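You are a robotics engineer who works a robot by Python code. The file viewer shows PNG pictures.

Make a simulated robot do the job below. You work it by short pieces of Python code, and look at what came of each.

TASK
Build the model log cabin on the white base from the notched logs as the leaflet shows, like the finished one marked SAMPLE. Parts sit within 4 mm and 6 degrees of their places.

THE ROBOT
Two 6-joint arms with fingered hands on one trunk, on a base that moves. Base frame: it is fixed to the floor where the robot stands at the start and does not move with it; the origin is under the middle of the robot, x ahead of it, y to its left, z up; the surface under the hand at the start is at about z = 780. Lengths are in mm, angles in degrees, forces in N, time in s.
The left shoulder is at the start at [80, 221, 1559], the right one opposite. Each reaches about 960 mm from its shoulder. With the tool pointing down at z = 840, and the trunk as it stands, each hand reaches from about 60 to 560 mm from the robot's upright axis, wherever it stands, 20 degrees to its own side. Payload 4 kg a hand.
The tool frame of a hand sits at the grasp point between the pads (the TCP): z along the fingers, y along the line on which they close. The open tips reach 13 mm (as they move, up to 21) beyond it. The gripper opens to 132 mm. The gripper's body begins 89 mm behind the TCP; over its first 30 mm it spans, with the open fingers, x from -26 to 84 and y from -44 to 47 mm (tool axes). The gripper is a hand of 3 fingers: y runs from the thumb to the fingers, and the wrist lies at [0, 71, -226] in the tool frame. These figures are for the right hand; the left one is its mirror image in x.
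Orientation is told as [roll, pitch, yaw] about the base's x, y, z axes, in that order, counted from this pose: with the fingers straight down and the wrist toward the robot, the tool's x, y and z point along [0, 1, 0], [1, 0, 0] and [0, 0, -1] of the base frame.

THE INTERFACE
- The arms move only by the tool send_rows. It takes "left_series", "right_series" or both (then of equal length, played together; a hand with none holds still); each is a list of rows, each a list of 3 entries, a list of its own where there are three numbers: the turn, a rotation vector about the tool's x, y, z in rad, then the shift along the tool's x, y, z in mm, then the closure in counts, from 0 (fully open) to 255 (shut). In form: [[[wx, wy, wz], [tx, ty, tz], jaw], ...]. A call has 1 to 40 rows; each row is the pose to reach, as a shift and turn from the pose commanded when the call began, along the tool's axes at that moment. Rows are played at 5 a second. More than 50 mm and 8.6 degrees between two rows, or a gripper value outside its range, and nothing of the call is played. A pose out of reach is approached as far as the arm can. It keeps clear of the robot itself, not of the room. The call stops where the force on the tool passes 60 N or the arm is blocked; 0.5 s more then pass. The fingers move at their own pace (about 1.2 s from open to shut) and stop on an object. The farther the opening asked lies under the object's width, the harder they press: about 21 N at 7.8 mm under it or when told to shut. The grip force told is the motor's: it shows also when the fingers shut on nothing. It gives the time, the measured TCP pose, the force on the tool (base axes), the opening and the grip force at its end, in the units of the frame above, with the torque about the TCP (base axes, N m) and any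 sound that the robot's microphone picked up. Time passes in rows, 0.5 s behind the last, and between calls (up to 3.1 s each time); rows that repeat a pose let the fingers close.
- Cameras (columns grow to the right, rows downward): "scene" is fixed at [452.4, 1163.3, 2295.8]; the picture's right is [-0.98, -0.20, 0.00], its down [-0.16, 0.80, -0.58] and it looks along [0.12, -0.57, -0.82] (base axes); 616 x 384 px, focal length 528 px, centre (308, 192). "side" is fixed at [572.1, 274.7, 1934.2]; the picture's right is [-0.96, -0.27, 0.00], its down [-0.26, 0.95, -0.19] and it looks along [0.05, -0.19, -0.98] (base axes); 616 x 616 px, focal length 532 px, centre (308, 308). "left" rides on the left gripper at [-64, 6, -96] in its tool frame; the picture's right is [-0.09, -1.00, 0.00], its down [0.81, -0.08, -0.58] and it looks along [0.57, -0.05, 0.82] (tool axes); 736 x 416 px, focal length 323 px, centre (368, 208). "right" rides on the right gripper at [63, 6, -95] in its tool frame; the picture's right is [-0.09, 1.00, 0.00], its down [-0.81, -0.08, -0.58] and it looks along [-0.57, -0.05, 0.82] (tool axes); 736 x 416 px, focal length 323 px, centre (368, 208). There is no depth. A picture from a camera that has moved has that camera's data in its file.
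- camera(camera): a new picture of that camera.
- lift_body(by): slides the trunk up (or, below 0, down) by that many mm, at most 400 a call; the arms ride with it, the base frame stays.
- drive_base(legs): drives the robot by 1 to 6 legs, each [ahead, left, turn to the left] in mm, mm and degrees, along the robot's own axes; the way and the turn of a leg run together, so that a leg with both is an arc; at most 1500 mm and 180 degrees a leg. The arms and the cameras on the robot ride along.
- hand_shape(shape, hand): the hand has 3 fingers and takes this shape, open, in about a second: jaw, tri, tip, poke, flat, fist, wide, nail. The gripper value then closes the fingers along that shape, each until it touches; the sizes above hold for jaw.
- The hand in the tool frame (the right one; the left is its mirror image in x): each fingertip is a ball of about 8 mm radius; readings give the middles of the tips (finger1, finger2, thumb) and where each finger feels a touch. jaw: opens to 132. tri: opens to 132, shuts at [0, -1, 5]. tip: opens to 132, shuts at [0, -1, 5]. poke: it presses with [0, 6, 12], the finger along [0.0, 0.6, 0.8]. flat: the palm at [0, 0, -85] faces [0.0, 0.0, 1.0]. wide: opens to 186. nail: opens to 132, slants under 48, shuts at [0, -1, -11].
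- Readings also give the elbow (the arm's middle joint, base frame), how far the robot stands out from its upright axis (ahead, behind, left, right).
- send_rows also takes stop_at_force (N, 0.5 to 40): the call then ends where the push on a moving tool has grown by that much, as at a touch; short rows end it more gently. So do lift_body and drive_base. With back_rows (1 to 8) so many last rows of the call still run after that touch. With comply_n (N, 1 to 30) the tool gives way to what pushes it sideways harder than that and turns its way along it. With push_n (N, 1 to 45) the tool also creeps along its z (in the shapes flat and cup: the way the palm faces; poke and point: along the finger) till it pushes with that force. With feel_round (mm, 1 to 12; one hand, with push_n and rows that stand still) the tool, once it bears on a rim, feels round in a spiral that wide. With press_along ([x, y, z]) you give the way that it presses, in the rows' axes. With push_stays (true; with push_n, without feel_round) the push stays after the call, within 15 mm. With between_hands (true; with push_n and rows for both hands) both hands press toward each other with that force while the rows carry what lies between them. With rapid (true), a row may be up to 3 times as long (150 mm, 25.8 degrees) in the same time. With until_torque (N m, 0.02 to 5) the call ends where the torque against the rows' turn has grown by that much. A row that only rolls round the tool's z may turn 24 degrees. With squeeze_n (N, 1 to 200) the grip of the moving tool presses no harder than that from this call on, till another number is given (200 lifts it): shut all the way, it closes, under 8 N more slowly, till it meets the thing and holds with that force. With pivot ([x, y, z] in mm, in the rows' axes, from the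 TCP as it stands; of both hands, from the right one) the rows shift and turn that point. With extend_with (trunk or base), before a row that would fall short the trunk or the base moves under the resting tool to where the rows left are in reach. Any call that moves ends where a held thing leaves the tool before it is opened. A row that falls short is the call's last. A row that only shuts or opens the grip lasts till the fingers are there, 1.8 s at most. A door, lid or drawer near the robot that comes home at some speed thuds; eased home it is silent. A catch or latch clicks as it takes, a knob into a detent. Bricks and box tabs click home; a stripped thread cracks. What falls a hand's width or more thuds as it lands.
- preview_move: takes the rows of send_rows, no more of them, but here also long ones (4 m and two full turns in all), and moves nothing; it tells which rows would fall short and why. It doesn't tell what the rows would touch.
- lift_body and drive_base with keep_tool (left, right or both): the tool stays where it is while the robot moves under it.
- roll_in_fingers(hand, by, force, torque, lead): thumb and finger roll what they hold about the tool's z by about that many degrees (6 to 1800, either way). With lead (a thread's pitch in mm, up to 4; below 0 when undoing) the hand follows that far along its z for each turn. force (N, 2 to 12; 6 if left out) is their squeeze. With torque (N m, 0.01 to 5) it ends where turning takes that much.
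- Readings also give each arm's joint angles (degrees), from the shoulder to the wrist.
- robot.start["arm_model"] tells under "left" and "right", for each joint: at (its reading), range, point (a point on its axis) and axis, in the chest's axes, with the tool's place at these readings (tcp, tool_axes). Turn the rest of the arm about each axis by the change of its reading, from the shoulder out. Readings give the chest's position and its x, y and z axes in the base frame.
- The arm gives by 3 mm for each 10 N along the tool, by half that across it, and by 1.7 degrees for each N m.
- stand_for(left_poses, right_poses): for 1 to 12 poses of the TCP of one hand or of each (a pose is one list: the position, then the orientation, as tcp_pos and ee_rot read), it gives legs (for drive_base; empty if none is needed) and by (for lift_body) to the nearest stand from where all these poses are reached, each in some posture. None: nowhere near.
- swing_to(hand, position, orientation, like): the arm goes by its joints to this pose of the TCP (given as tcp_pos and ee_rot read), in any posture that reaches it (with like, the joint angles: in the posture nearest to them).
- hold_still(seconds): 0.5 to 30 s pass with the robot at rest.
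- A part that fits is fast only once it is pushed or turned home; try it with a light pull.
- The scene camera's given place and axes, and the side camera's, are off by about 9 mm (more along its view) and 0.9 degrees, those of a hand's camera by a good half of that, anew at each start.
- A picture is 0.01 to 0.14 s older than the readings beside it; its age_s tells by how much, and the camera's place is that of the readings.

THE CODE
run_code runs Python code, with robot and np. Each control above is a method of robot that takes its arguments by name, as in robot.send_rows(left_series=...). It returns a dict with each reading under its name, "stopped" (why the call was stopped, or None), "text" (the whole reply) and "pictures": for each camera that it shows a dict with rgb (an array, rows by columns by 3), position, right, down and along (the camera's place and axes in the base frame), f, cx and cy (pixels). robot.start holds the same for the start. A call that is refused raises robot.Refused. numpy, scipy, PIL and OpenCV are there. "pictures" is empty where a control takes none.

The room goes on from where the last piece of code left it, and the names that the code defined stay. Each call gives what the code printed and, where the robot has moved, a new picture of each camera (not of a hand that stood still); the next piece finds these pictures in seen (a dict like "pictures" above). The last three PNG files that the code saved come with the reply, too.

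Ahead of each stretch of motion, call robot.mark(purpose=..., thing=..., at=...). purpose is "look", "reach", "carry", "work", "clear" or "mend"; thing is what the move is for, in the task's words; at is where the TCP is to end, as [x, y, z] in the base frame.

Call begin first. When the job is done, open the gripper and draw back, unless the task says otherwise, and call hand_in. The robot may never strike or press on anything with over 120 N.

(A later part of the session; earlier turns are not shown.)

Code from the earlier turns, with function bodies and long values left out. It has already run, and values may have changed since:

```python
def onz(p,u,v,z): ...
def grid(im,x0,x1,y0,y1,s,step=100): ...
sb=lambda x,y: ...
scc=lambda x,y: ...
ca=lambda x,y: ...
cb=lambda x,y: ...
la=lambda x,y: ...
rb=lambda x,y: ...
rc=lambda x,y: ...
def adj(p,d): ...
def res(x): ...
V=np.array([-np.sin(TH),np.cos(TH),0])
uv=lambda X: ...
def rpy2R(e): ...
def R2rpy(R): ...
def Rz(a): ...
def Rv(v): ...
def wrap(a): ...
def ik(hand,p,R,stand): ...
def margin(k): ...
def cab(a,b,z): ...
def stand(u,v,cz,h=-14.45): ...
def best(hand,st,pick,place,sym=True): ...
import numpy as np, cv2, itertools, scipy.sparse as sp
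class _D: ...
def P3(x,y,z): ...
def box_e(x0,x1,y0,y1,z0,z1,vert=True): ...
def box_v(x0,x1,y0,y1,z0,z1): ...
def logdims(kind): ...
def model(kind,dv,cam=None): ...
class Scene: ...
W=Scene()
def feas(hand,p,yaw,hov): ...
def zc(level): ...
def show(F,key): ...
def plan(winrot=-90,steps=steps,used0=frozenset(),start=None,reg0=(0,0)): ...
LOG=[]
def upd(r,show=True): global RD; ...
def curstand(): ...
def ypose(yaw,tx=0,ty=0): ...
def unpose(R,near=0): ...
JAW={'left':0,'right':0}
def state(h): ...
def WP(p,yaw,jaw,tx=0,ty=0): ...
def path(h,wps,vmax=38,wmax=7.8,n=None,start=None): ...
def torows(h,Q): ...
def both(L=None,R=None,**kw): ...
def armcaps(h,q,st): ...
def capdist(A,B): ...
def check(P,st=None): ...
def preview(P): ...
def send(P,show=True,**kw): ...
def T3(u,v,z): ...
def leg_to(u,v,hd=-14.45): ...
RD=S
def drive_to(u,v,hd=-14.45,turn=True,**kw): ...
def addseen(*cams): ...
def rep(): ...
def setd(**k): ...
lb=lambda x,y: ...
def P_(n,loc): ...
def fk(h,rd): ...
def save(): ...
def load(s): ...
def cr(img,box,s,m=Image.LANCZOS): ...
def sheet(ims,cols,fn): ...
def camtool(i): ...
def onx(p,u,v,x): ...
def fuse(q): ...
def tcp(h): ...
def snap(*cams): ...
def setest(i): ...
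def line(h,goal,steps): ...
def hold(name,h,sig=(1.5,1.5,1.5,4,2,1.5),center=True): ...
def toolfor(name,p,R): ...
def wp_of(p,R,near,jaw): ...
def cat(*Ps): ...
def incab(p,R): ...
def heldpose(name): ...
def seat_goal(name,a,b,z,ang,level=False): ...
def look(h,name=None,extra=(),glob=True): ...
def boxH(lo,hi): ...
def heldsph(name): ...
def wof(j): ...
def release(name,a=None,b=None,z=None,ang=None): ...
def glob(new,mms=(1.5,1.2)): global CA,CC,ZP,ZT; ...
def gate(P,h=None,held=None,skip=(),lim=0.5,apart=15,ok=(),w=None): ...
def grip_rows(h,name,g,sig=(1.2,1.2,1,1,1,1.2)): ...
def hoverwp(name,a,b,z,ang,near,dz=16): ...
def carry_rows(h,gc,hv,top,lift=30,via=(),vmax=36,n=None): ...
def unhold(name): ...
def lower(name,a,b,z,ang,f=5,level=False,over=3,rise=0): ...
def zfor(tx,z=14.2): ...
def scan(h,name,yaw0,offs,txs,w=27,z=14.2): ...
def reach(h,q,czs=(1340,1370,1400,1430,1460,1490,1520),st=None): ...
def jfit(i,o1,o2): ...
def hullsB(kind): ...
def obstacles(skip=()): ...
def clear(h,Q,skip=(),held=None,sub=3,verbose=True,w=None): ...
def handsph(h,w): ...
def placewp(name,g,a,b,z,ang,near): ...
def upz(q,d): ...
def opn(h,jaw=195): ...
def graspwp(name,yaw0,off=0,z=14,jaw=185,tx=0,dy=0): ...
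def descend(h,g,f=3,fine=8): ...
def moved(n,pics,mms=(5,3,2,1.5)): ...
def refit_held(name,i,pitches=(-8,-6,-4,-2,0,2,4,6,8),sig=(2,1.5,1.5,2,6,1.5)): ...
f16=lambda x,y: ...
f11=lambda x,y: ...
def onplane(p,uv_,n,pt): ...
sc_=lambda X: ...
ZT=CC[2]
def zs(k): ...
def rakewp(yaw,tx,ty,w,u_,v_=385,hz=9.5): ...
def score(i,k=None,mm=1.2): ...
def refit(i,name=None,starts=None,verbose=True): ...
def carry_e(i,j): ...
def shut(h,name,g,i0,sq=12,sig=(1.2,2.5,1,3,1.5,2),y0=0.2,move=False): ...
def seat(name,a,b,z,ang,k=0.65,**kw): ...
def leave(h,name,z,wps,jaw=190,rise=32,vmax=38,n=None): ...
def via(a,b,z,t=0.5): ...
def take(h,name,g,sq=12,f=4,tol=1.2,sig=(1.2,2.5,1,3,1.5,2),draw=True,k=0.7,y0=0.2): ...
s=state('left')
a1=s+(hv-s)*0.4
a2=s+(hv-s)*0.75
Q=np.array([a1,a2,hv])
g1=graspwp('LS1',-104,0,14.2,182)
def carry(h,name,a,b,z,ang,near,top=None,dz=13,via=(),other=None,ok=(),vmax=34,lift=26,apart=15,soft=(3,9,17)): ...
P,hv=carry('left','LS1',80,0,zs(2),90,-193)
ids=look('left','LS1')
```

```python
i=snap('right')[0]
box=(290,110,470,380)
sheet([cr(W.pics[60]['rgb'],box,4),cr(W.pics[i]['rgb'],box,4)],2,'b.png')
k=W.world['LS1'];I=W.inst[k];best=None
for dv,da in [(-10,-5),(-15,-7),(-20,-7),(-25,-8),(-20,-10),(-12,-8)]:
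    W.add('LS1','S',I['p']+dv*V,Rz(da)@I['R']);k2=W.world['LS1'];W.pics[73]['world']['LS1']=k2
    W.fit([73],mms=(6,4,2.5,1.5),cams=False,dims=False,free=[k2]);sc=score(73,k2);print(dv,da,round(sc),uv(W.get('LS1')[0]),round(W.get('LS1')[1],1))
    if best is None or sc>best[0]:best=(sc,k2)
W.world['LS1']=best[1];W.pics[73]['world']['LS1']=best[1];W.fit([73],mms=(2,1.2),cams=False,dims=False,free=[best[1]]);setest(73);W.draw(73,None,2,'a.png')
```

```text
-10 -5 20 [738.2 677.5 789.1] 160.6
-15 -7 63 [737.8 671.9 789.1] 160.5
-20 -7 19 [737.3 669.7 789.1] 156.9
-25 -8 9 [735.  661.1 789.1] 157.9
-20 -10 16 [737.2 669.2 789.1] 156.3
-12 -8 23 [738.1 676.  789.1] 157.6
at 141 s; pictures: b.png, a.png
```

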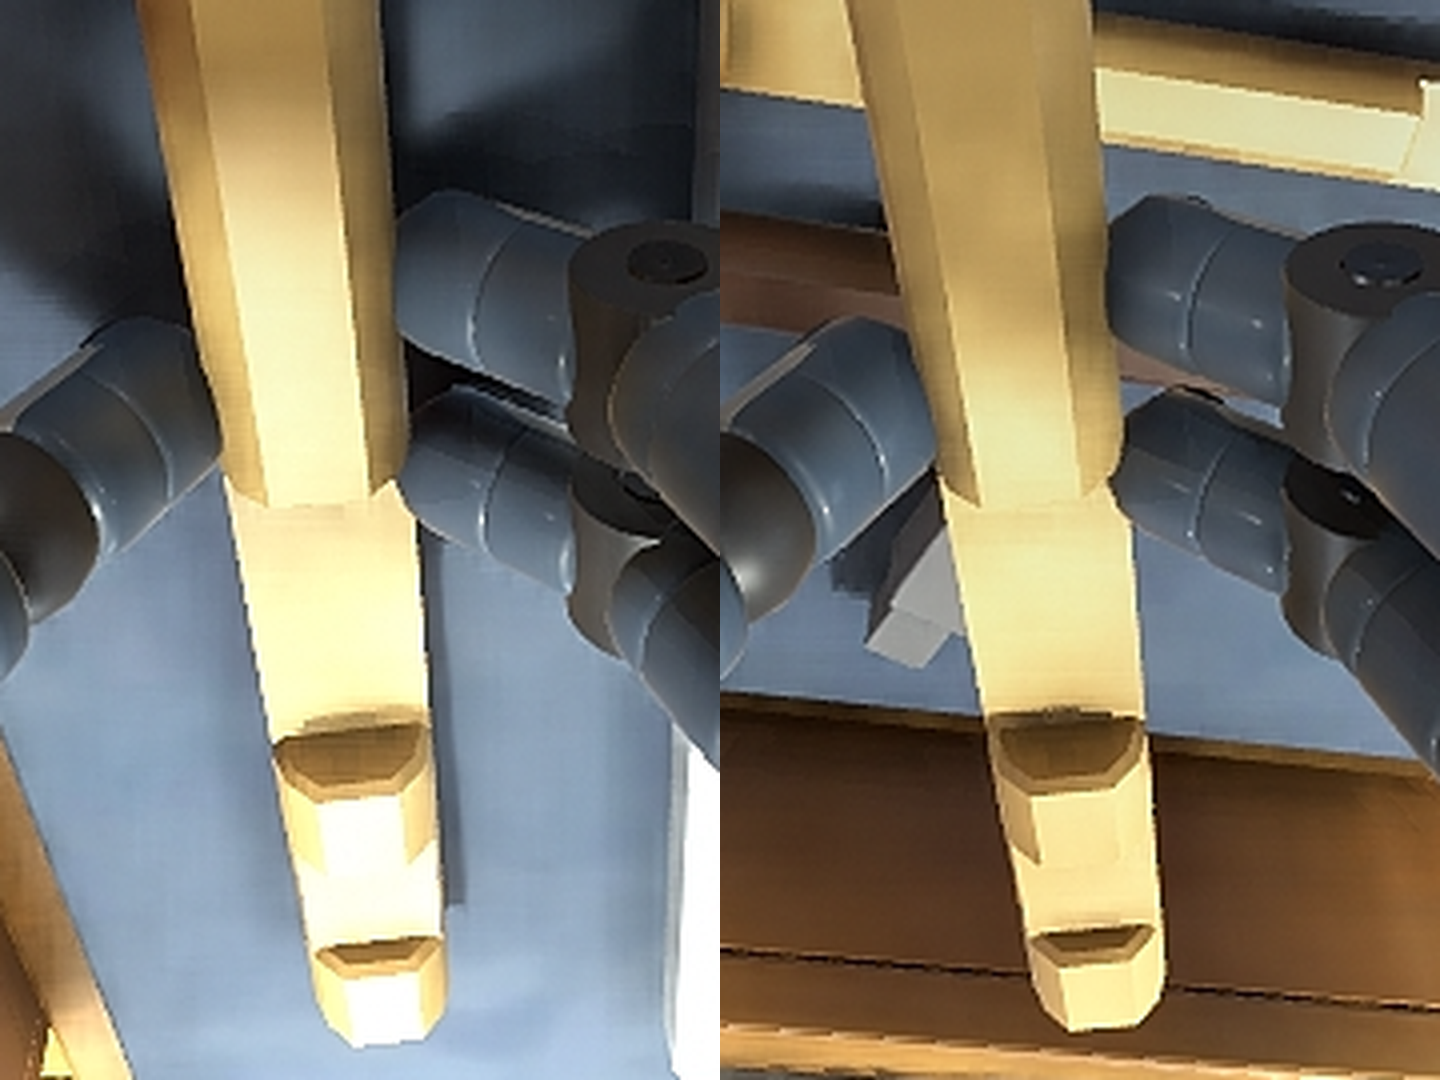

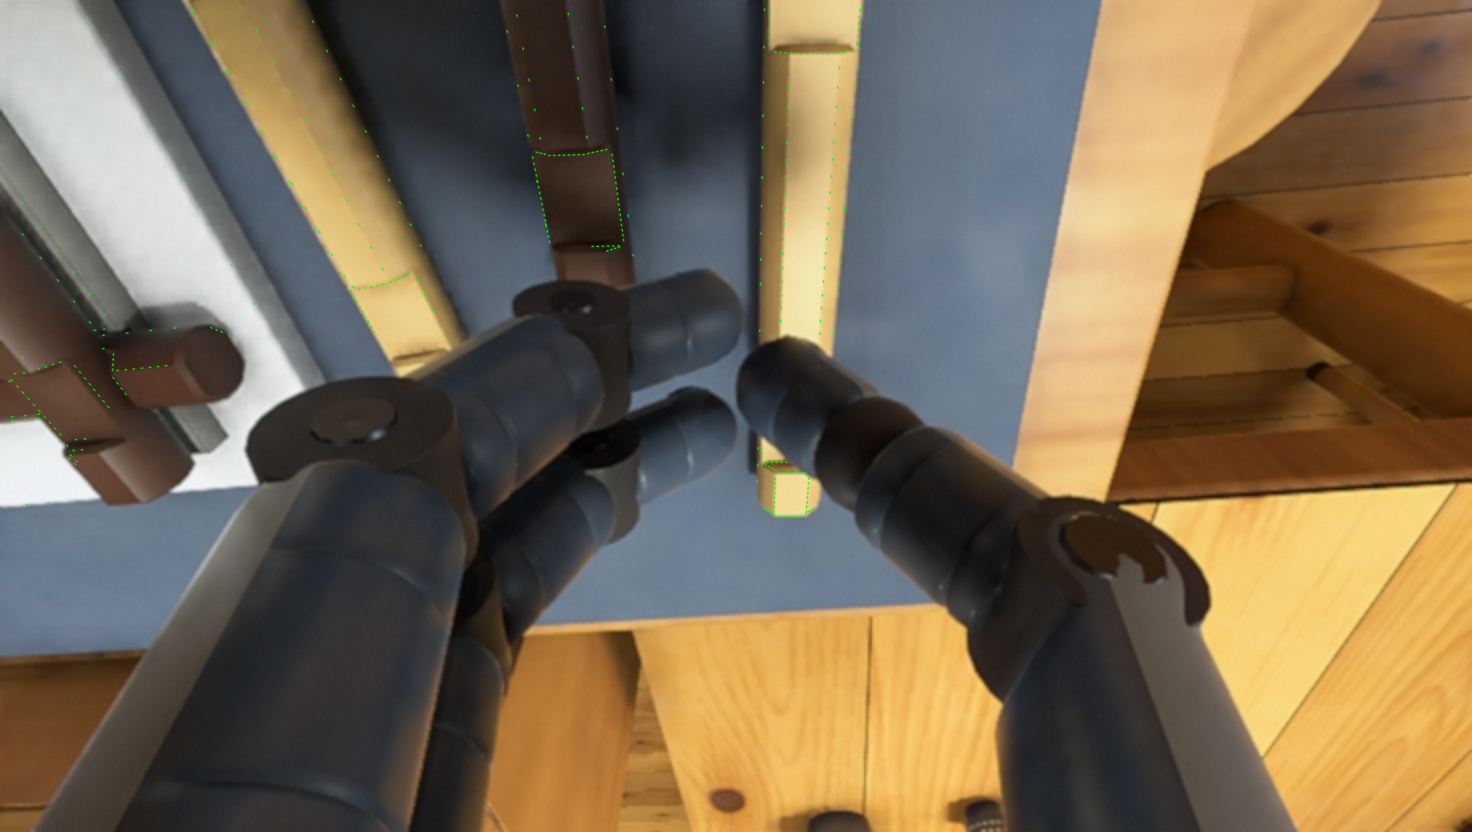

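```python
scan('left','LS1',-110,[0,6],[-3,0,3],w=32)
g1=graspwp('LS1',-110,0,14.0,192);s=state('left');print(s.round(1),g1.round(1))
hv=upz(g1,24);a1=s+(hv-s)*0.35;a1[6]=192;a2=s+(hv-s)*0.75;a2[6]=192
Q=np.array([a1,a2,hv]);P={'left':Q};gate(P)
robot.mark(purpose='mend',thing='light short log that slipped out of the fingers',at=[float(x) for x in g1[:3]])
r=send(P);ids=look('left');moved('LS1',ids,mms=(2.5,1.5,1.2));g1=graspwp('LS1',-110,0,14.0,192)
ids=take('left','LS1',g1,sq=9)
print(RD['left_fingertips'])
```

```text
LS1 off 0 tx -3 [('table', 0.9), ('DL1', 5.1), ('LL1', 52.6), ('BASE', 101.8)]
LS1 off 0 tx 0 [('table', 1.3), ('DL1', 2.2), ('LL1', 50.6), ('BASE', 98.0)]
LS1 off 0 tx 3 [('DL1', 0.7), ('table', 0.9), ('LL1', 49.3), ('BASE', 92.6)]
LS1 off 6 tx -3 [('table', 0.9), ('DL1', 5.2), ('LL1', 51.9), ('BASE', 102.4)]
LS1 off 6 tx 0 [('table', 1.3), ('DL1', 2.3), ('LL1', 50.2), ('BASE', 96.2)]
LS1 off 6 tx 3 [('DL1', 0.8), ('table', 0.9), ('LL1', 48.5), ('BASE', 93.2)]
[ 877.8  451.8  866.8 -115.4   -0.4    0.   255. ] [ 882.1  466.6  803.1 -109.5    0.     0.   192. ]
rows 3 arms apart 241 {'left': (np.float64(18.7), 0, 3, [-8.0, 25.0, 68.0, 40.0, -95.0, 89.0])}
clear [('LS1', 15.8, 2.0), ('DL1', 18.8, 2.0), ('table', 25.1, 2.0)]
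t 141.8 stopped: None chest [232.4, 414.8, 1397.8] base [228.0, 418.5, -14.6]
  left [883.5, 467.0, 828.0] [-0.1, 0.2, -109.2] F [-0.4, -1.3, -0.4] w 32.2 gf 0.1 j [-8.3, 25.0, 0.0, 68.2, -40.2, -94.7, -89.1]
  right [742.7, -23.8, 897.5] [0.3, 0.0, 89.9] F [1.5, 0.2, -0.2] w 17.8 gf 12.2 j [0.5, 20.9, 0.0, 86.0, -38.5, -93.7, -112.3]
  * ['right_touch: [[11.1, 10.7, 5.0], [-12.5, 11.1, 5.3], [-0.2, -8.5, 3.8]]', "left joints allow a turn about the tool's z of: [80.0, -40.0]"]
pic [75] e [-0.91 -0.14 -0.07 -0.01 -0.01 -0.01]
LS1 moved [0.6 0.1 0. ] 0.1
clear [('table', 1.1, 8.0), ('DL1', 2.1, 8.0), ('LS1', 5.8, 6.7)]
shift [ -0.1  -0.3 -24.2  -0.2  -0.2  -0. ]
t 143.9 stopped: None chest [233.3, 414.4, 1397.6] base [228.0, 418.5, -14.6]
  left [883.5, 466.6, 802.5] [-0.1, 0.2, -109.2] F [0.3, -0.9, 1.3] w 32.5 gf 0.0 j [-8.3, 25.5, 0.0, 63.2, -40.1, -91.3, -86.2]
  right [742.7, -23.8, 897.4] [0.3, 0.0, 89.9] F [-0.1, -0.3, 0.4] w 17.8 gf 11.8 j [0.5, 20.9, 0.0, 86.0, -38.5, -93.7, -112.3]
  * ['left_touch: [-, [10.3, 22.9, 15.1], -]', 'right_touch: [[11.5, 10.7, 5.0], [-12.8, 11.0, 5.2], [-1.0, -8.9, 3.7]]', "left joints allow a turn about the tool's z of: [80.0, -260.0]"]
pic [76] e [-0.11  0.17  0.02 -0.   -0.01  0.01]
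left to go [-1.1 -0.1  0.5 -0.2 -0.2 -0. ]
t 145.1 stopped: None chest [233.5, 414.4, 1397.5] base [228.0, 418.5, -14.6]
  left [883.7, 466.6, 802.4] [-0.1, 0.2, -109.2] F [0.3, -0.6, 1.6] w 16.9 gf 9.0 j [-8.3, 25.6, 0.0, 63.2, -40.1, -91.3, -86.2]
  right [742.8, -23.8, 897.2] [0.3, 0.0, 89.9] F [0.4, 0.1, -0.5] w 17.8 gf 12.2 j [0.5, 20.9, 0.0, 86.0, -38.5, -93.6, -112.3]
  * ['left_mean force: [0.02, -0.38, 0.93]', 'left_touch: [[-11.9, 9.9, 5.4], [10.9, 11.5, 6.8], [-0.5, -9.9, 3.4]]', 'right_mean force: [-0.03, 0.0, -0.04]', 'right_touch: [[10.6, 11.5, 5.3], [-12.0, 11.3, 5.2], [0.4, -9.6, 4.5]]', "left joints allow a turn about the tool's z of: [80.0, -260.0]"]
LS1 in hand [-1.35  0.09  3.45] cabin [ 71.72 240.62  -9.88 174.29  -0.33  -1.28] score 76
[[-12.1, 16.6, 4.7], [11.4, 15.7, 4.8], [0.0, -17.6, 3.5]]
at 145 s; pictures: scene, left, side, a.png
```

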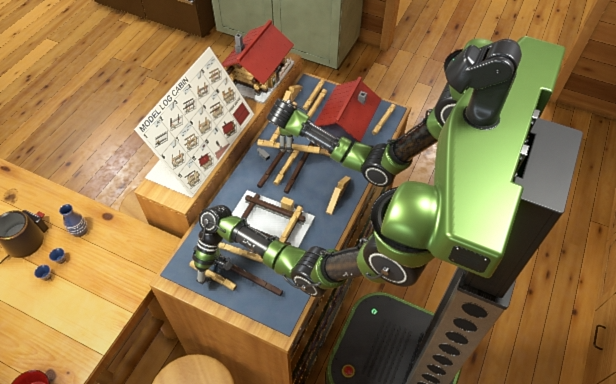

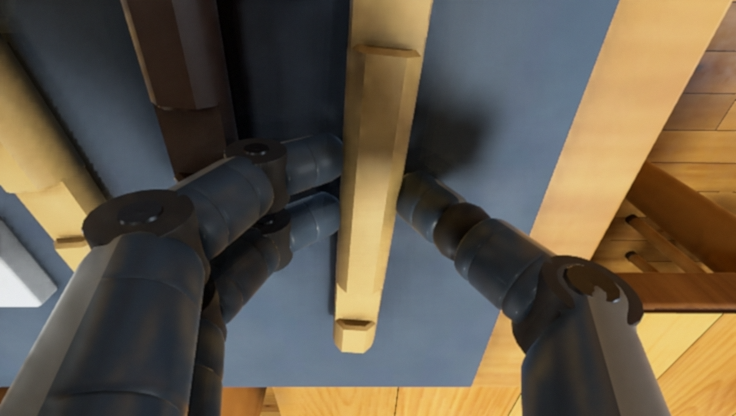

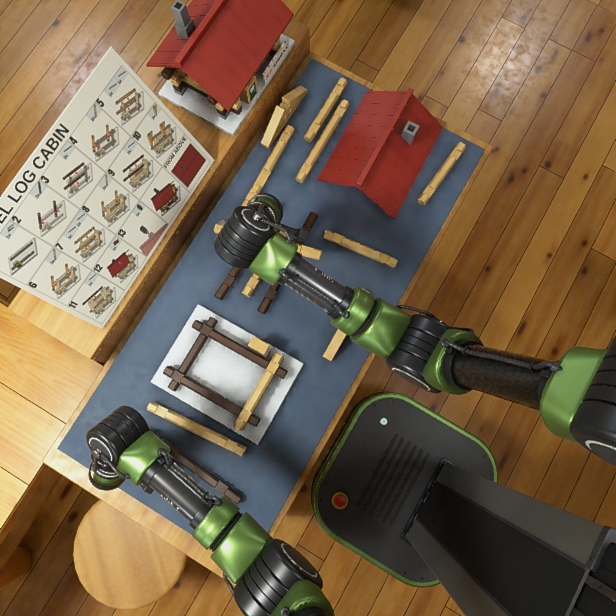

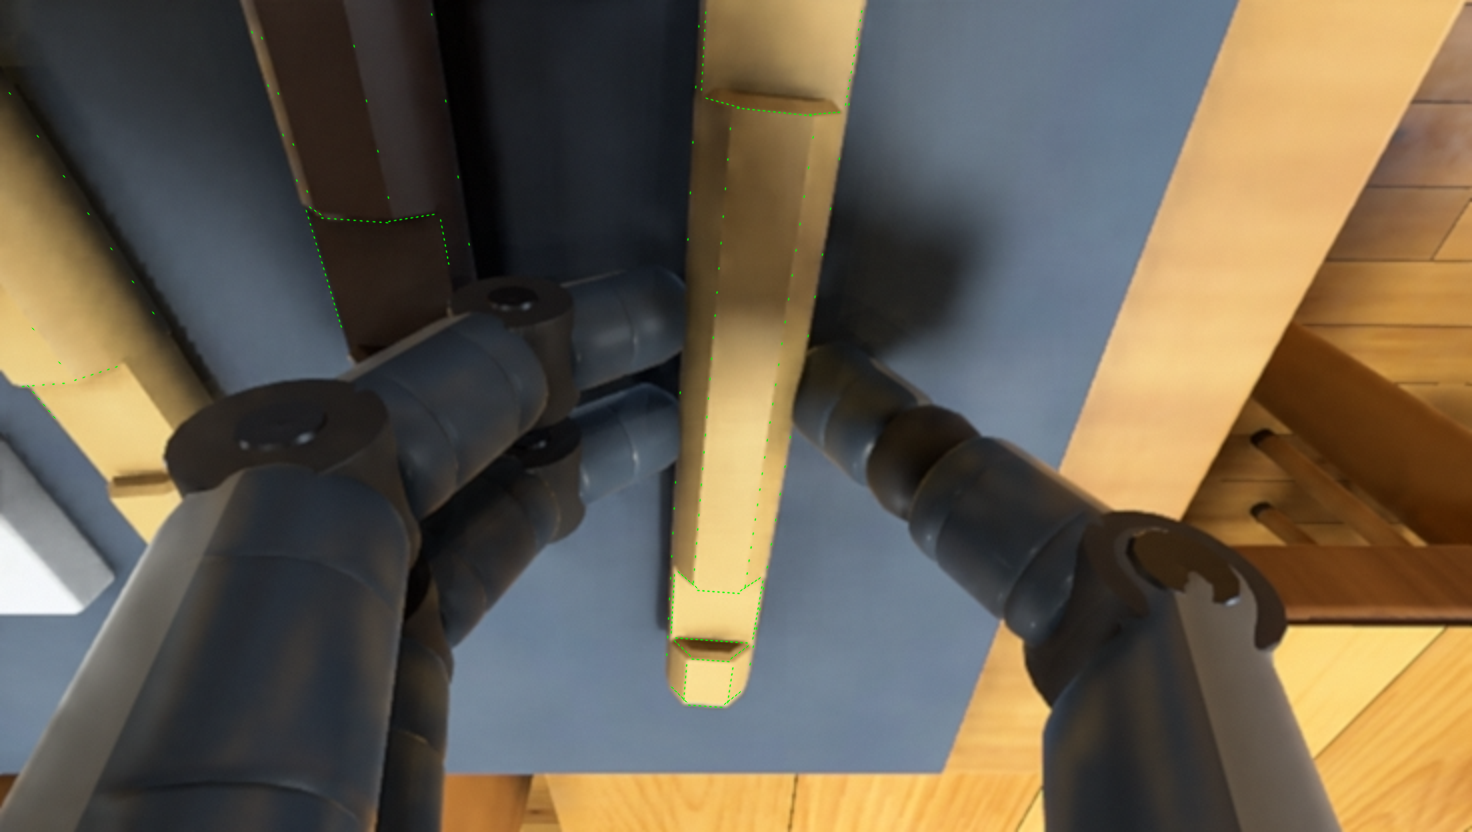

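```python
gc=opn('left',255);Q=np.array([upz(gc,d) for d in (3,7,12)])
robot.mark(purpose='mend',thing='light short log: check that the new grip holds',at=[float(x) for x in Q[-1,:3]])
r=send({'left':Q});i=snap('left')[0];print(RD['left_fingertips'])
box=(280,10,480,370)
sheet([cr(W.pics[i-1]['rgb'],box,3),cr(W.pics[i]['rgb'],box,3)],2,'b.png')
```

```text
t 146.2 stopped: None chest [233.5, 414.5, 1397.5] base [228.0, 418.5, -14.6]
  left [883.0, 466.6, 814.7] [0.0, 0.2, -109.2] F [-0.4, 0.1, -0.4] w 16.5 gf 8.8 j [-8.3, 25.0, 0.0, 65.9, -40.2, -92.9, -87.6]
  right [742.8, -23.8, 897.4] [0.3, 0.0, 89.9] F [0.4, -0.2, -0.4] w 17.8 gf 12.3 j [0.5, 20.9, 0.0, 86.0, -38.5, -93.7, -112.3]
  * ['left_touch: [[-12.0, 10.1, 5.2], [11.4, 9.5, 4.8], [0.3, -9.7, 3.7]]', 'right_touch: [[11.7, 11.3, 5.4], [-12.6, 10.9, 5.0], [0.1, -8.7, 4.2]]', "left joints allow a turn about the tool's z of: [80.0, -60.0]"]
[[-12.1, 16.6, 4.7], [11.4, 15.7, 4.8], [0.1, -16.2, 3.7]]
at 146 s; pictures: scene, left, side, b.png
```

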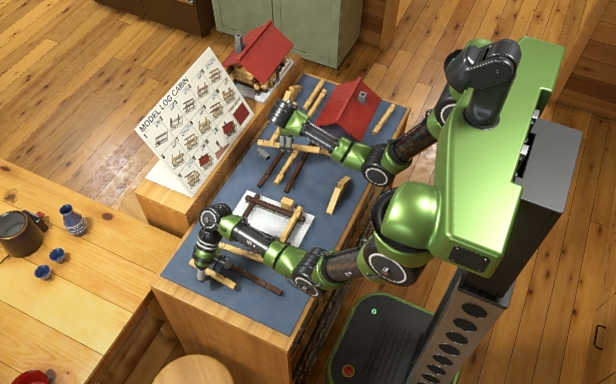

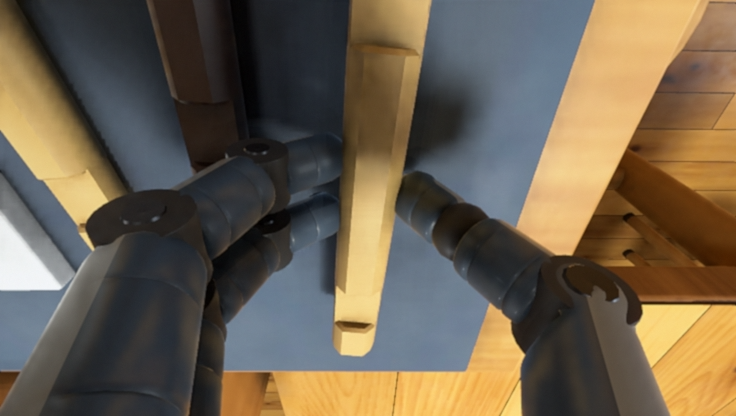

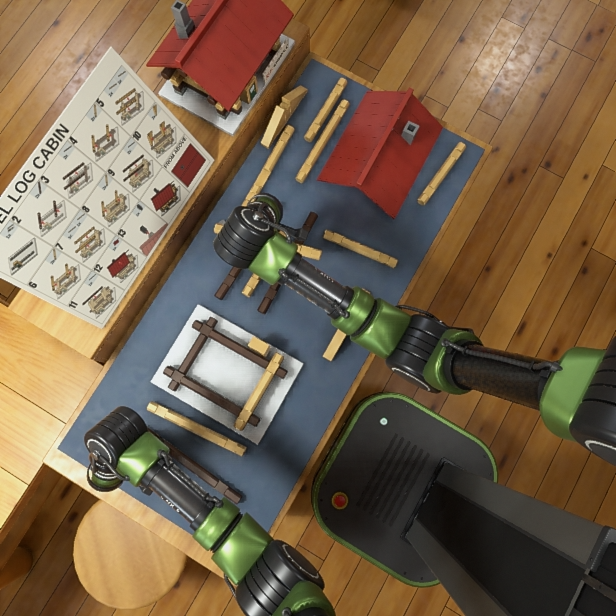

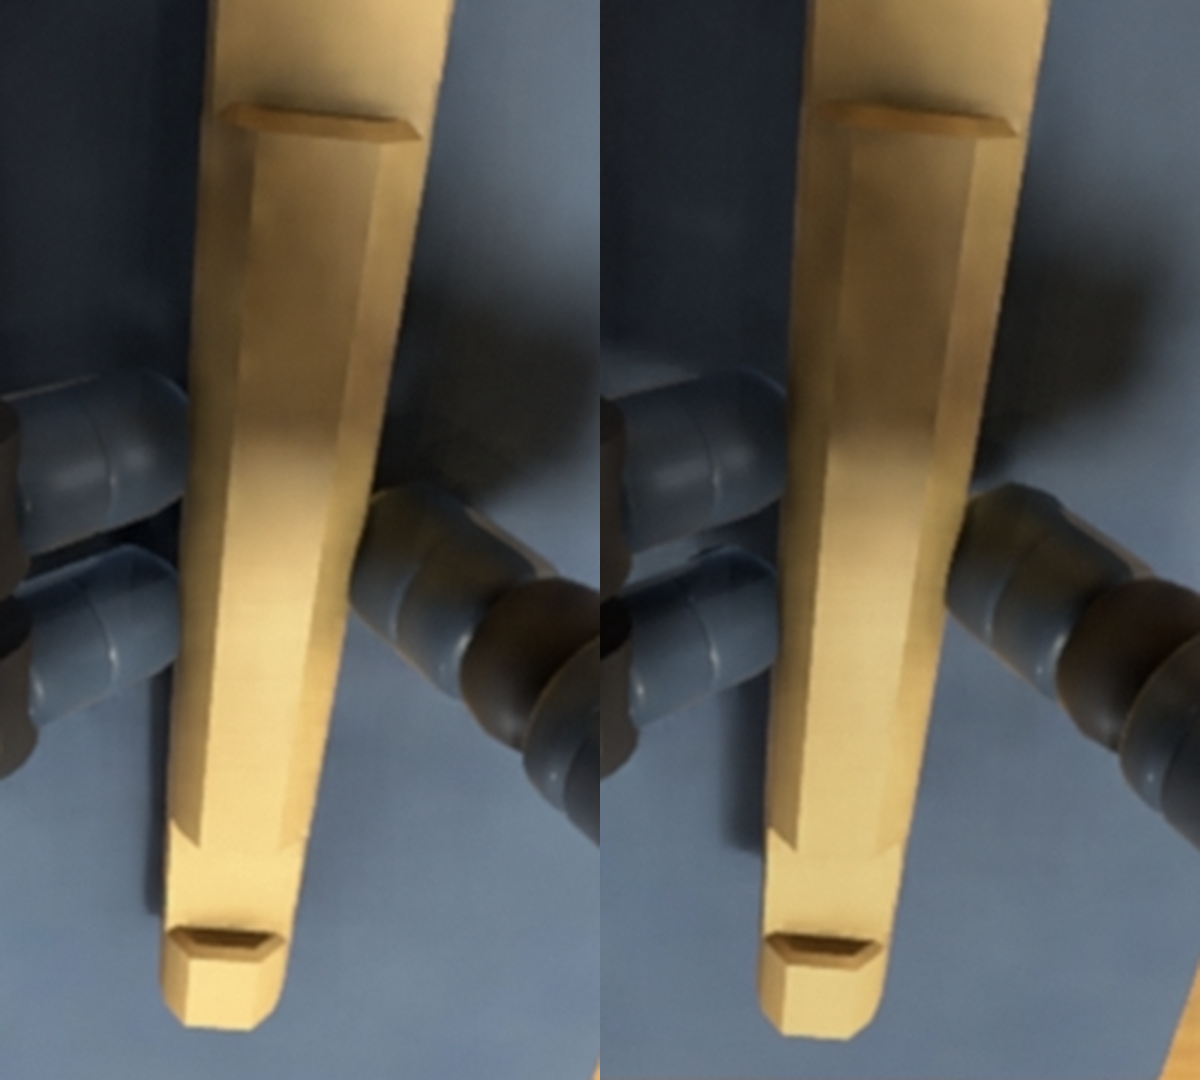

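```python
W.fit([i],mms=(2.5,1.5,1.2),cams=False,dims=False,free=[W.world['LS1']]);setest(i)
P,hv=carry('left','LS1',80,0,zs(2),90,-193,soft=(8,),vmax=26,lift=22,top=ZT+85)
robot.mark(purpose='carry',thing='light short log (step 4, far end)',at=[float(x) for x in upz(hv,-13)[:3]])
r=send(P);ids=look('left','LS1');W.draw(ids[0],None,2,'a.png')
```

```text
rows 15 arms apart 74 {'left': (np.float64(18.1), 2, 6, [-27.0, 27.0, 68.0, 20.0, -62.0, 148.0])}
clear [('*DM2', 7.3, 14.0), ('*DM1', 7.8, 14.0), ('*DS1', 13.5, 14.0), ('DS1', 16.2, 14.0), ('*table', 17.8, 0.0), ('table', 18.9, 0.0), ('DL1', 20.1, 0.0)]
t 150.2 stopped: None chest [232.6, 415.2, 1397.6] base [228.0, 418.5, -14.6]
  left [834.3, 228.1, 849.1] [-0.4, -1.9, 166.3] F [0.4, 0.5, -0.8] w 18.0 gf 9.1 j [-27.2, 26.9, 0.0, 69.1, -19.4, -62.7, -148.2]
  right [742.7, -24.2, 897.1] [0.3, 0.0, 89.9] F [-0.3, 0.4, -0.2] w 17.8 gf 11.5 j [0.5, 20.9, 0.0, 86.0, -38.5, -93.7, -112.3]
  * ['left_touch: [[-11.4, 9.7, 4.5], [11.5, 10.4, 4.6], [0.9, -9.8, 4.0]]', 'right_touch: [[10.9, 11.0, 5.3], [-12.0, 10.8, 5.1], [-0.3, -9.1, 3.4]]', "left joints allow a turn about the tool's z of: [20.0, -90.0]"]
pic [79] e [ 0.38  0.51 -0.43  0.08  0.03  0.07]
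LS1 in hand [-2.39 -0.24 13.27] cabin [79.95  0.43 36.03 89.68 -0.44  1.08]
at 150 s; pictures: scene, left, side, a.png
```

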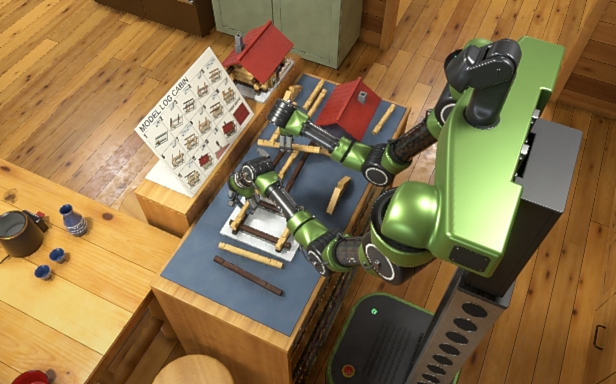

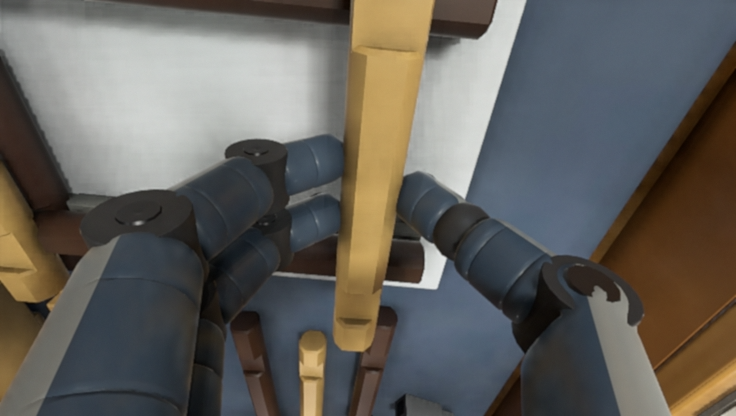

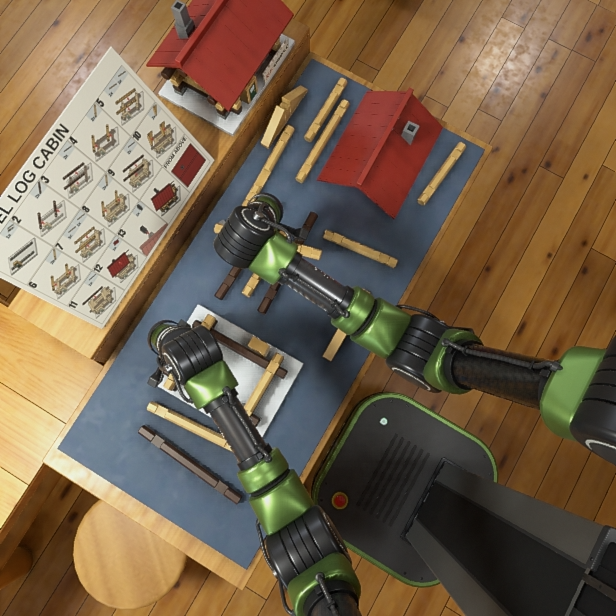

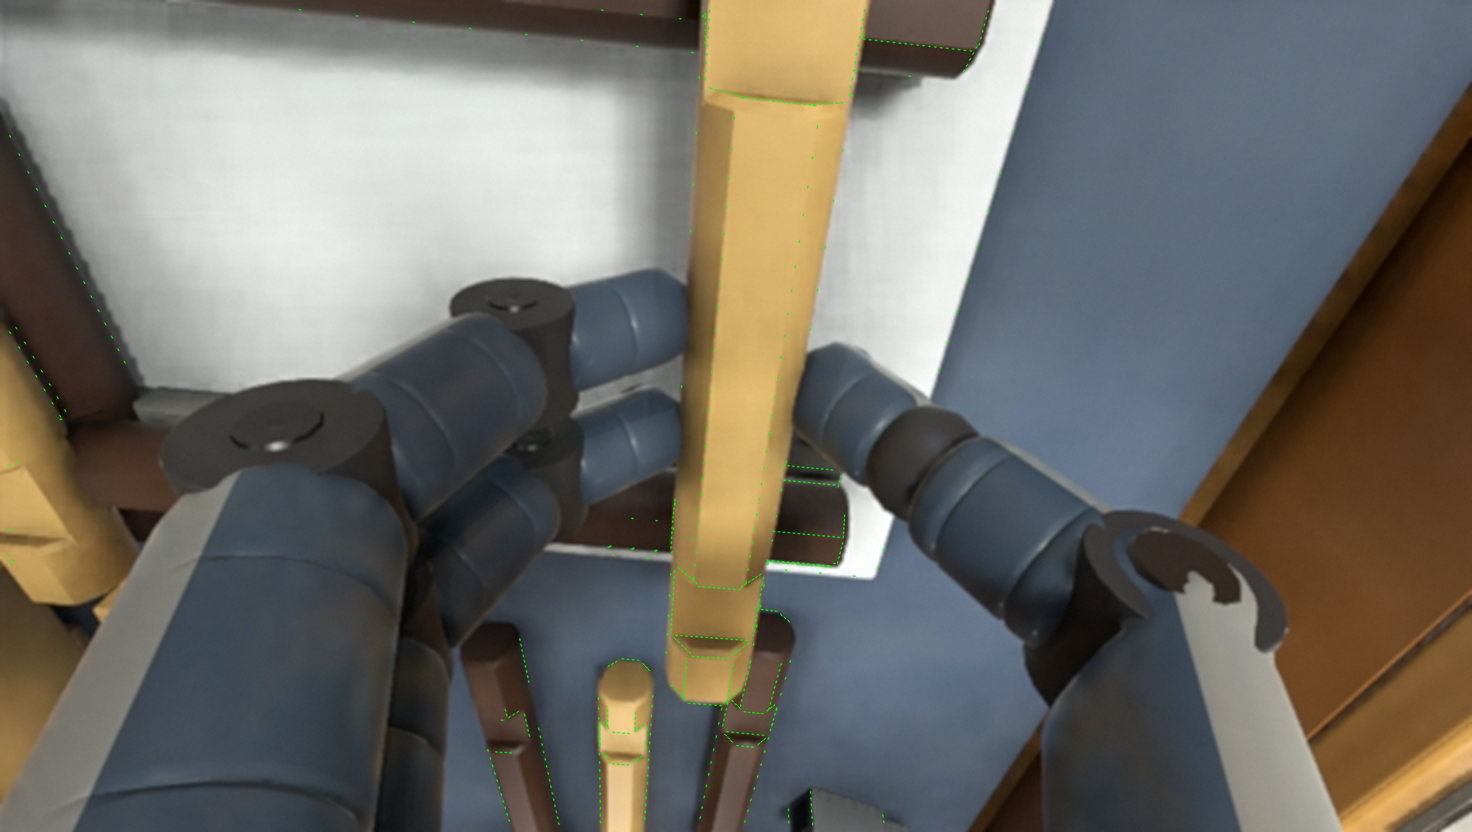

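```python
ids=seat('LS1',80,0,zs(2),90)
```

```text
shift [ -0.38  -0.09 -14.71   0.32   1.99   0.46]
t 152.9 stopped: None chest [232.3, 415.3, 1397.6] base [228.0, 418.5, -14.6]
  left [835.0, 229.5, 834.4] [0.0, 0.3, 166.7] F [0.3, 0.2, 2.3] w 18.0 gf 9.1 j [-27.4, 25.4, 0.0, 68.6, -21.3, -59.0, -145.8]
  right [742.6, -21.2, 895.2] [0.3, 0.0, 89.9] F [0.4, 0.3, 0.1] w 17.8 gf 12.2 j [0.5, 20.9, 0.0, 86.0, -38.5, -93.6, -112.3]
  * ['left_touch: [[-11.2, 9.8, 4.9], [11.8, 9.7, 4.7], [0.1, -10.3, 3.9]]', 'right_touch: [[10.9, 10.1, 4.7], [-12.1, 11.2, 5.2], [-0.7, -8.4, 4.6]]', "left joints allow a turn about the tool's z of: [20.0, -90.0]"]
height over seat 0.7 torque [0.01, 0.0, -0.02]
pic [80] e [ 0.01  0.49 -0.03  0.06  0.01  0.09]
LS1 in hand [-2.36 -0.25 12.99] cabin [80.13  1.15 21.56 90.08  0.7  -0.58]
at 153 s; pictures: scene, left, side, a.png
```

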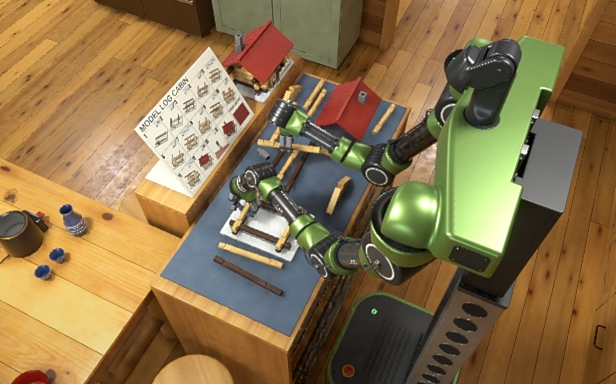

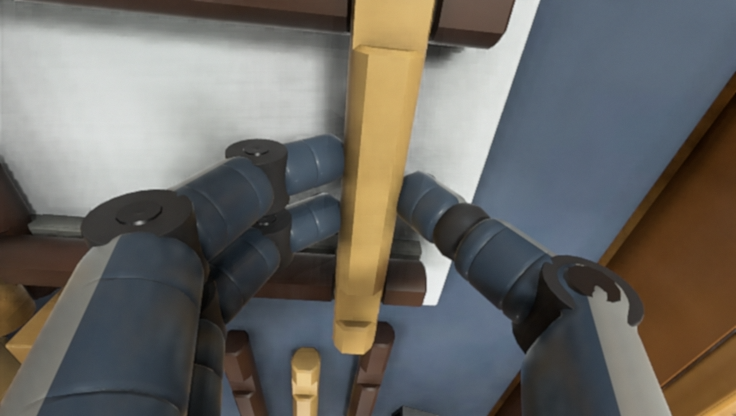

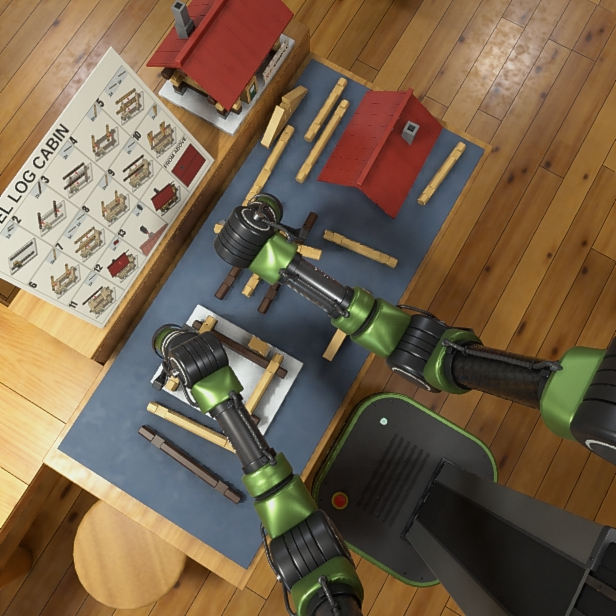

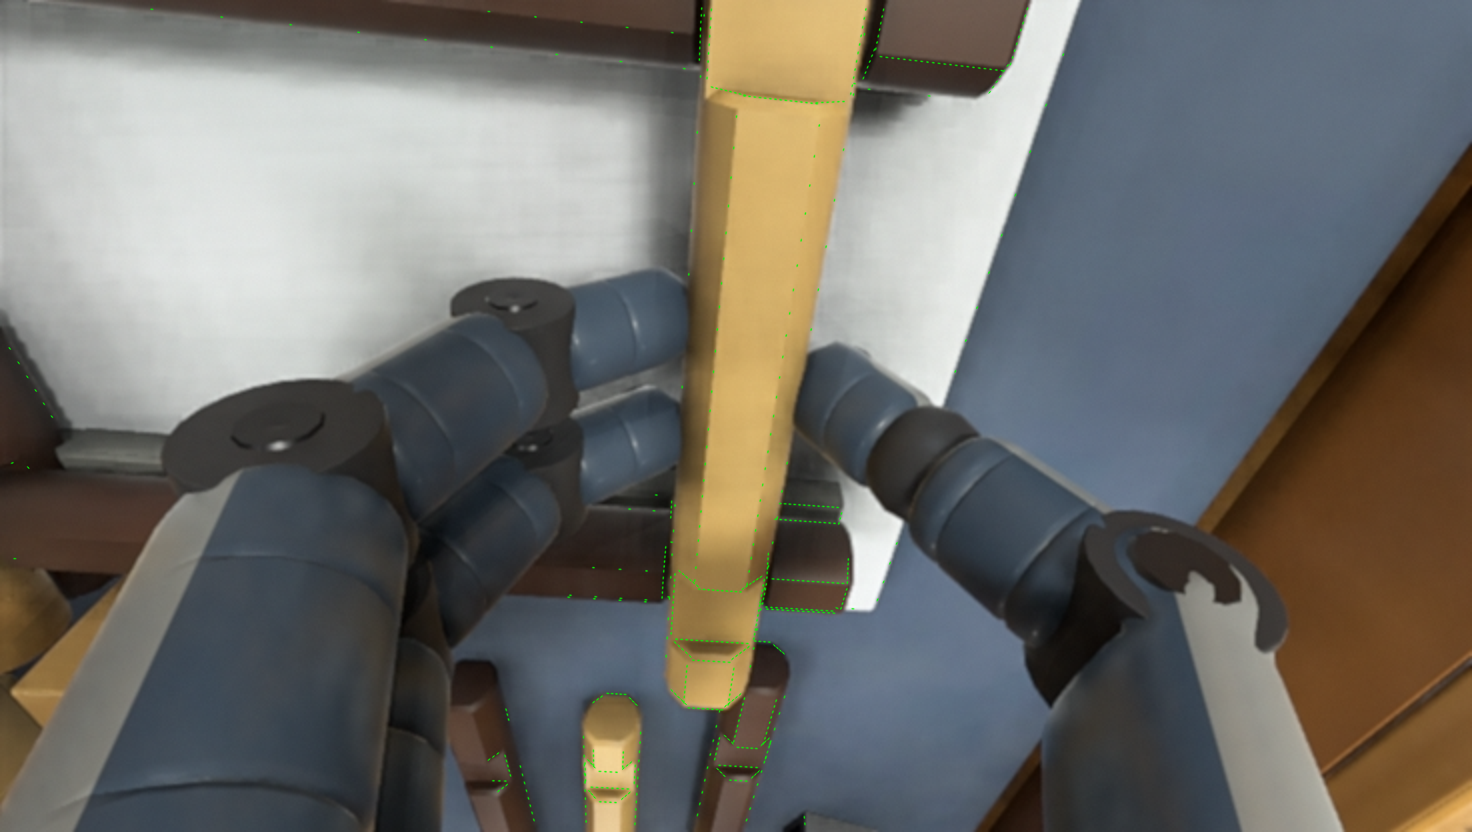

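```python
scan('left','LL1',-100,[0],[-3,0,3],w=31)
gl=graspwp('LL1',-100,0,14.2,194);reach('left',gl);reach('left',upz(gl,70))
for ang in (0,180):
    q=placewp('LL1',gl,0,55,zs(3),ang,-103);print(ang,q.round(1))
    if abs(q[3]+103)<30:reach('left',q);reach('left',upz(q,40))
```

```text
LL1 off 0 tx -3 [('BASE', -0.6), ('table', 0.9), ('DM2', 14.1), ('DL1', 14.3)]
LL1 off 0 tx 0 [('BASE', -2.2), ('table', 1.3), ('DM2', 11.7), ('DL1', 15.5)]
LL1 off 0 tx 3 [('BASE', -3.0), ('table', 0.9), ('DM2', 9.8), ('DL1', 17.8)]
1340:-1(0.83,-116,76) 1370:3(0.85,-112,72) 1400:7(0.87,-108,69) 1430:11(0.90,-104,66) 1460:16(0.93,-99,62) 1490:17(0.95,-93,58) 1520:6(0.98,-86,53)
1340:-9(0.78,-124,84) 1370:-6(0.80,-121,80) 1400:-2(0.82,-117,77) 1430:2(0.84,-113,74) 1460:6(0.87,-109,70) 1490:10(0.89,-105,67) 1520:14(0.92,-101,63)
0 [770.1 302.9 844.6  76.6   0.    0.  255. ]
180 [ 770.1  302.9  844.6 -103.4    0.     0.   255. ]
1340:-6(0.84,-121,76) 1370:-2(0.86,-117,73) 1400:2(0.88,-113,69) 1430:6(0.90,-109,66) 1460:11(0.92,-104,62) 1490:16(0.95,-99,59) 1520:8(0.97,-93,54)
1340:-10(0.82,-125,81) 1370:-7(0.83,-122,77) 1400:-3(0.85,-118,74) 1430:0(0.87,-115,70) 1460:5(0.89,-110,67) 1490:9(0.92,-106,64) 1520:14(0.94,-101,60)
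at 153 s; pictures: none, as the robot has not moved
```

```python
print(incab(W.get('LL1')[0],Rz(W.get('LL1')[1])))
def scan2(h,name,yaw0,offs,txs,ws,dys,z=14.2):
    for off in offs:
        for tx in txs:
            for w in ws:
                for dy in dys:
                    g=graspwp(name,yaw0,off,zfor(tx,z),190,tx,dy);c=clear(h,np.array([upz(g,20),g]),skip=(name,),verbose=False,w=w)
                    print(name,'off',off,'tx',tx,'w',w,'dy',dy,[(n,round(float(d),1)) for n,d in list(c.items())[:3]])
scan2('left','LL1',-100,[-20,0,20],[-4,-2],[28],[0,2])
```

```text
[  -2.88  128.18  -10.   -175.8     0.      0.  ]
LL1 off -20 tx -4 w 28 dy 0 [('table', 0.9), ('BASE', 2.2), ('DL1', 12.3)]
LL1 off -20 tx -4 w 28 dy 2 [('table', 0.8), ('BASE', 3.6), ('DL1', 10.5)]
LL1 off -20 tx -2 w 28 dy 0 [('BASE', 0.9), ('table', 1.1), ('DL1', 13.1)]
LL1 off -20 tx -2 w 28 dy 2 [('table', 1.0), ('BASE', 2.4), ('DL1', 11.4)]
LL1 off 0 tx -4 w 28 dy 0 [('table', 0.9), ('BASE', 1.0), ('DL1', 14.9)]
LL1 off 0 tx -4 w 28 dy 2 [('table', 0.8), ('BASE', 2.5), ('DL1', 13.2)]
LL1 off 0 tx -2 w 28 dy 0 [('BASE', -0.1), ('table', 1.1), ('DM2', 14.3)]
LL1 off 0 tx -2 w 28 dy 2 [('table', 1.0), ('BASE', 1.3), ('DL1', 14.0)]
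LL1 off 20 tx -4 w 28 dy 0 [('BASE', -0.1), ('table', 0.9), ('DM2', 14.4)]
LL1 off 20 tx -4 w 28 dy 2 [('table', 0.8), ('BASE', 1.3), ('DL1', 15.9)]
LL1 off 20 tx -2 w 28 dy 0 [('BASE', -1.3), ('table', 1.1), ('DM2', 12.8)]
LL1 off 20 tx -2 w 28 dy 2 [('BASE', 0.2), ('table', 1.0), ('DM2', 14.7)]
at 153 s; pictures: none, as the robot has not moved
```

```python
release('LS1',z=zs(2))
gl=graspwp('LL1',-100,-10,zfor(3,14.2),201,-3,2.5)
robot.mark(purpose='clear',thing='light short log (step 4, far end)',at=[float(x) for x in upz(state('left'),75)[:3]])
r=send({'left':opn('left',188)[None]},show=False)
r=upd(robot.lift_body(by=75))
s=state('left');hv=upz(gl,27)
Q=path('left',[via(s,hv,ZT+92,0.55),upz(hv,18),hv]);P={'left':Q};gate(P)
robot.mark(purpose='reach',thing='plain light log (step 5, back wall)',at=[float(x) for x in gl[:3]])
r=send(P);ids=look('left');moved('LL1',ids,mms=(2.5,1.5,1.2));W.draw(ids[0],None,2,'a.png')
gl=graspwp('LL1',-100,-10,zfor(3,14.2),201,-3,2.5);print((gl-state('left')).round(1))
```

```text
t 155.6 stopped: None chest [233.2, 414.5, 1472.8] base [228.0, 418.5, -14.6]
  left [835.2, 229.3, 907.2] [0.0, 0.2, 166.7] F [-0.4, 0.6, 0.4] w 35.9 gf 0.1 j [-27.5, 25.4, 0.0, 68.2, -21.4, -58.8, -145.6]
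  right [741.9, -23.4, 970.1] [0.4, -0.1, 89.9] F [-0.5, -0.5, -0.8] w 17.8 gf 11.7 j [0.5, 20.9, 0.0, 85.9, -38.5, -93.5, -112.2]
  * ['right_touch: [[11.2, 10.8, 4.6], [-11.9, 10.7, 5.2], [0.3, -8.9, 4.4]]']
rows 14 arms apart 83 {'left': (np.float64(12.6), 12, 8, [-20.0, 22.0, 61.0, 33.0, -99.0, 66.0])}
clear [('LL1', 16.7, 13.0), ('BASE', 22.7, 13.0), ('DM2', 26.7, 13.0), ('table', 27.9, 13.0), ('DL1', 28.8, 13.0), ('LS1', 34.3, 6.0)]
t 158.9 stopped: None chest [233.3, 414.8, 1472.8] base [228.0, 418.5, -14.6]
  left [793.4, 376.1, 832.1] [0.0, -3.2, -99.0] F [-0.7, -0.4, -0.4] w 28.3 gf 0.1 j [-20.1, 21.5, 0.0, 62.2, -33.2, -99.6, -65.2]
  right [742.5, -22.7, 971.0] [0.3, 0.0, 89.9] F [-0.7, 0.0, 0.0] w 17.9 gf 11.6 j [0.5, 20.9, 0.0, 85.9, -38.5, -93.6, -112.2]
  * ['right_touch: [[11.6, 10.5, 3.9], [-11.3, 11.0, 4.7], [0.3, -8.7, 4.2]]', "left joints allow a turn about the tool's z of: [100.0, -240.0]"]
pic [81] e [-0.18 -0.44 -0.84  0.01  0.   -0.02]
LL1 moved [0.1 0.  0. ] 0.0
[  1.8   0.5 -26.4  -0.1   0.2  -0.    0. ]
at 159 s; pictures: scene, right, left, side, a.png
```

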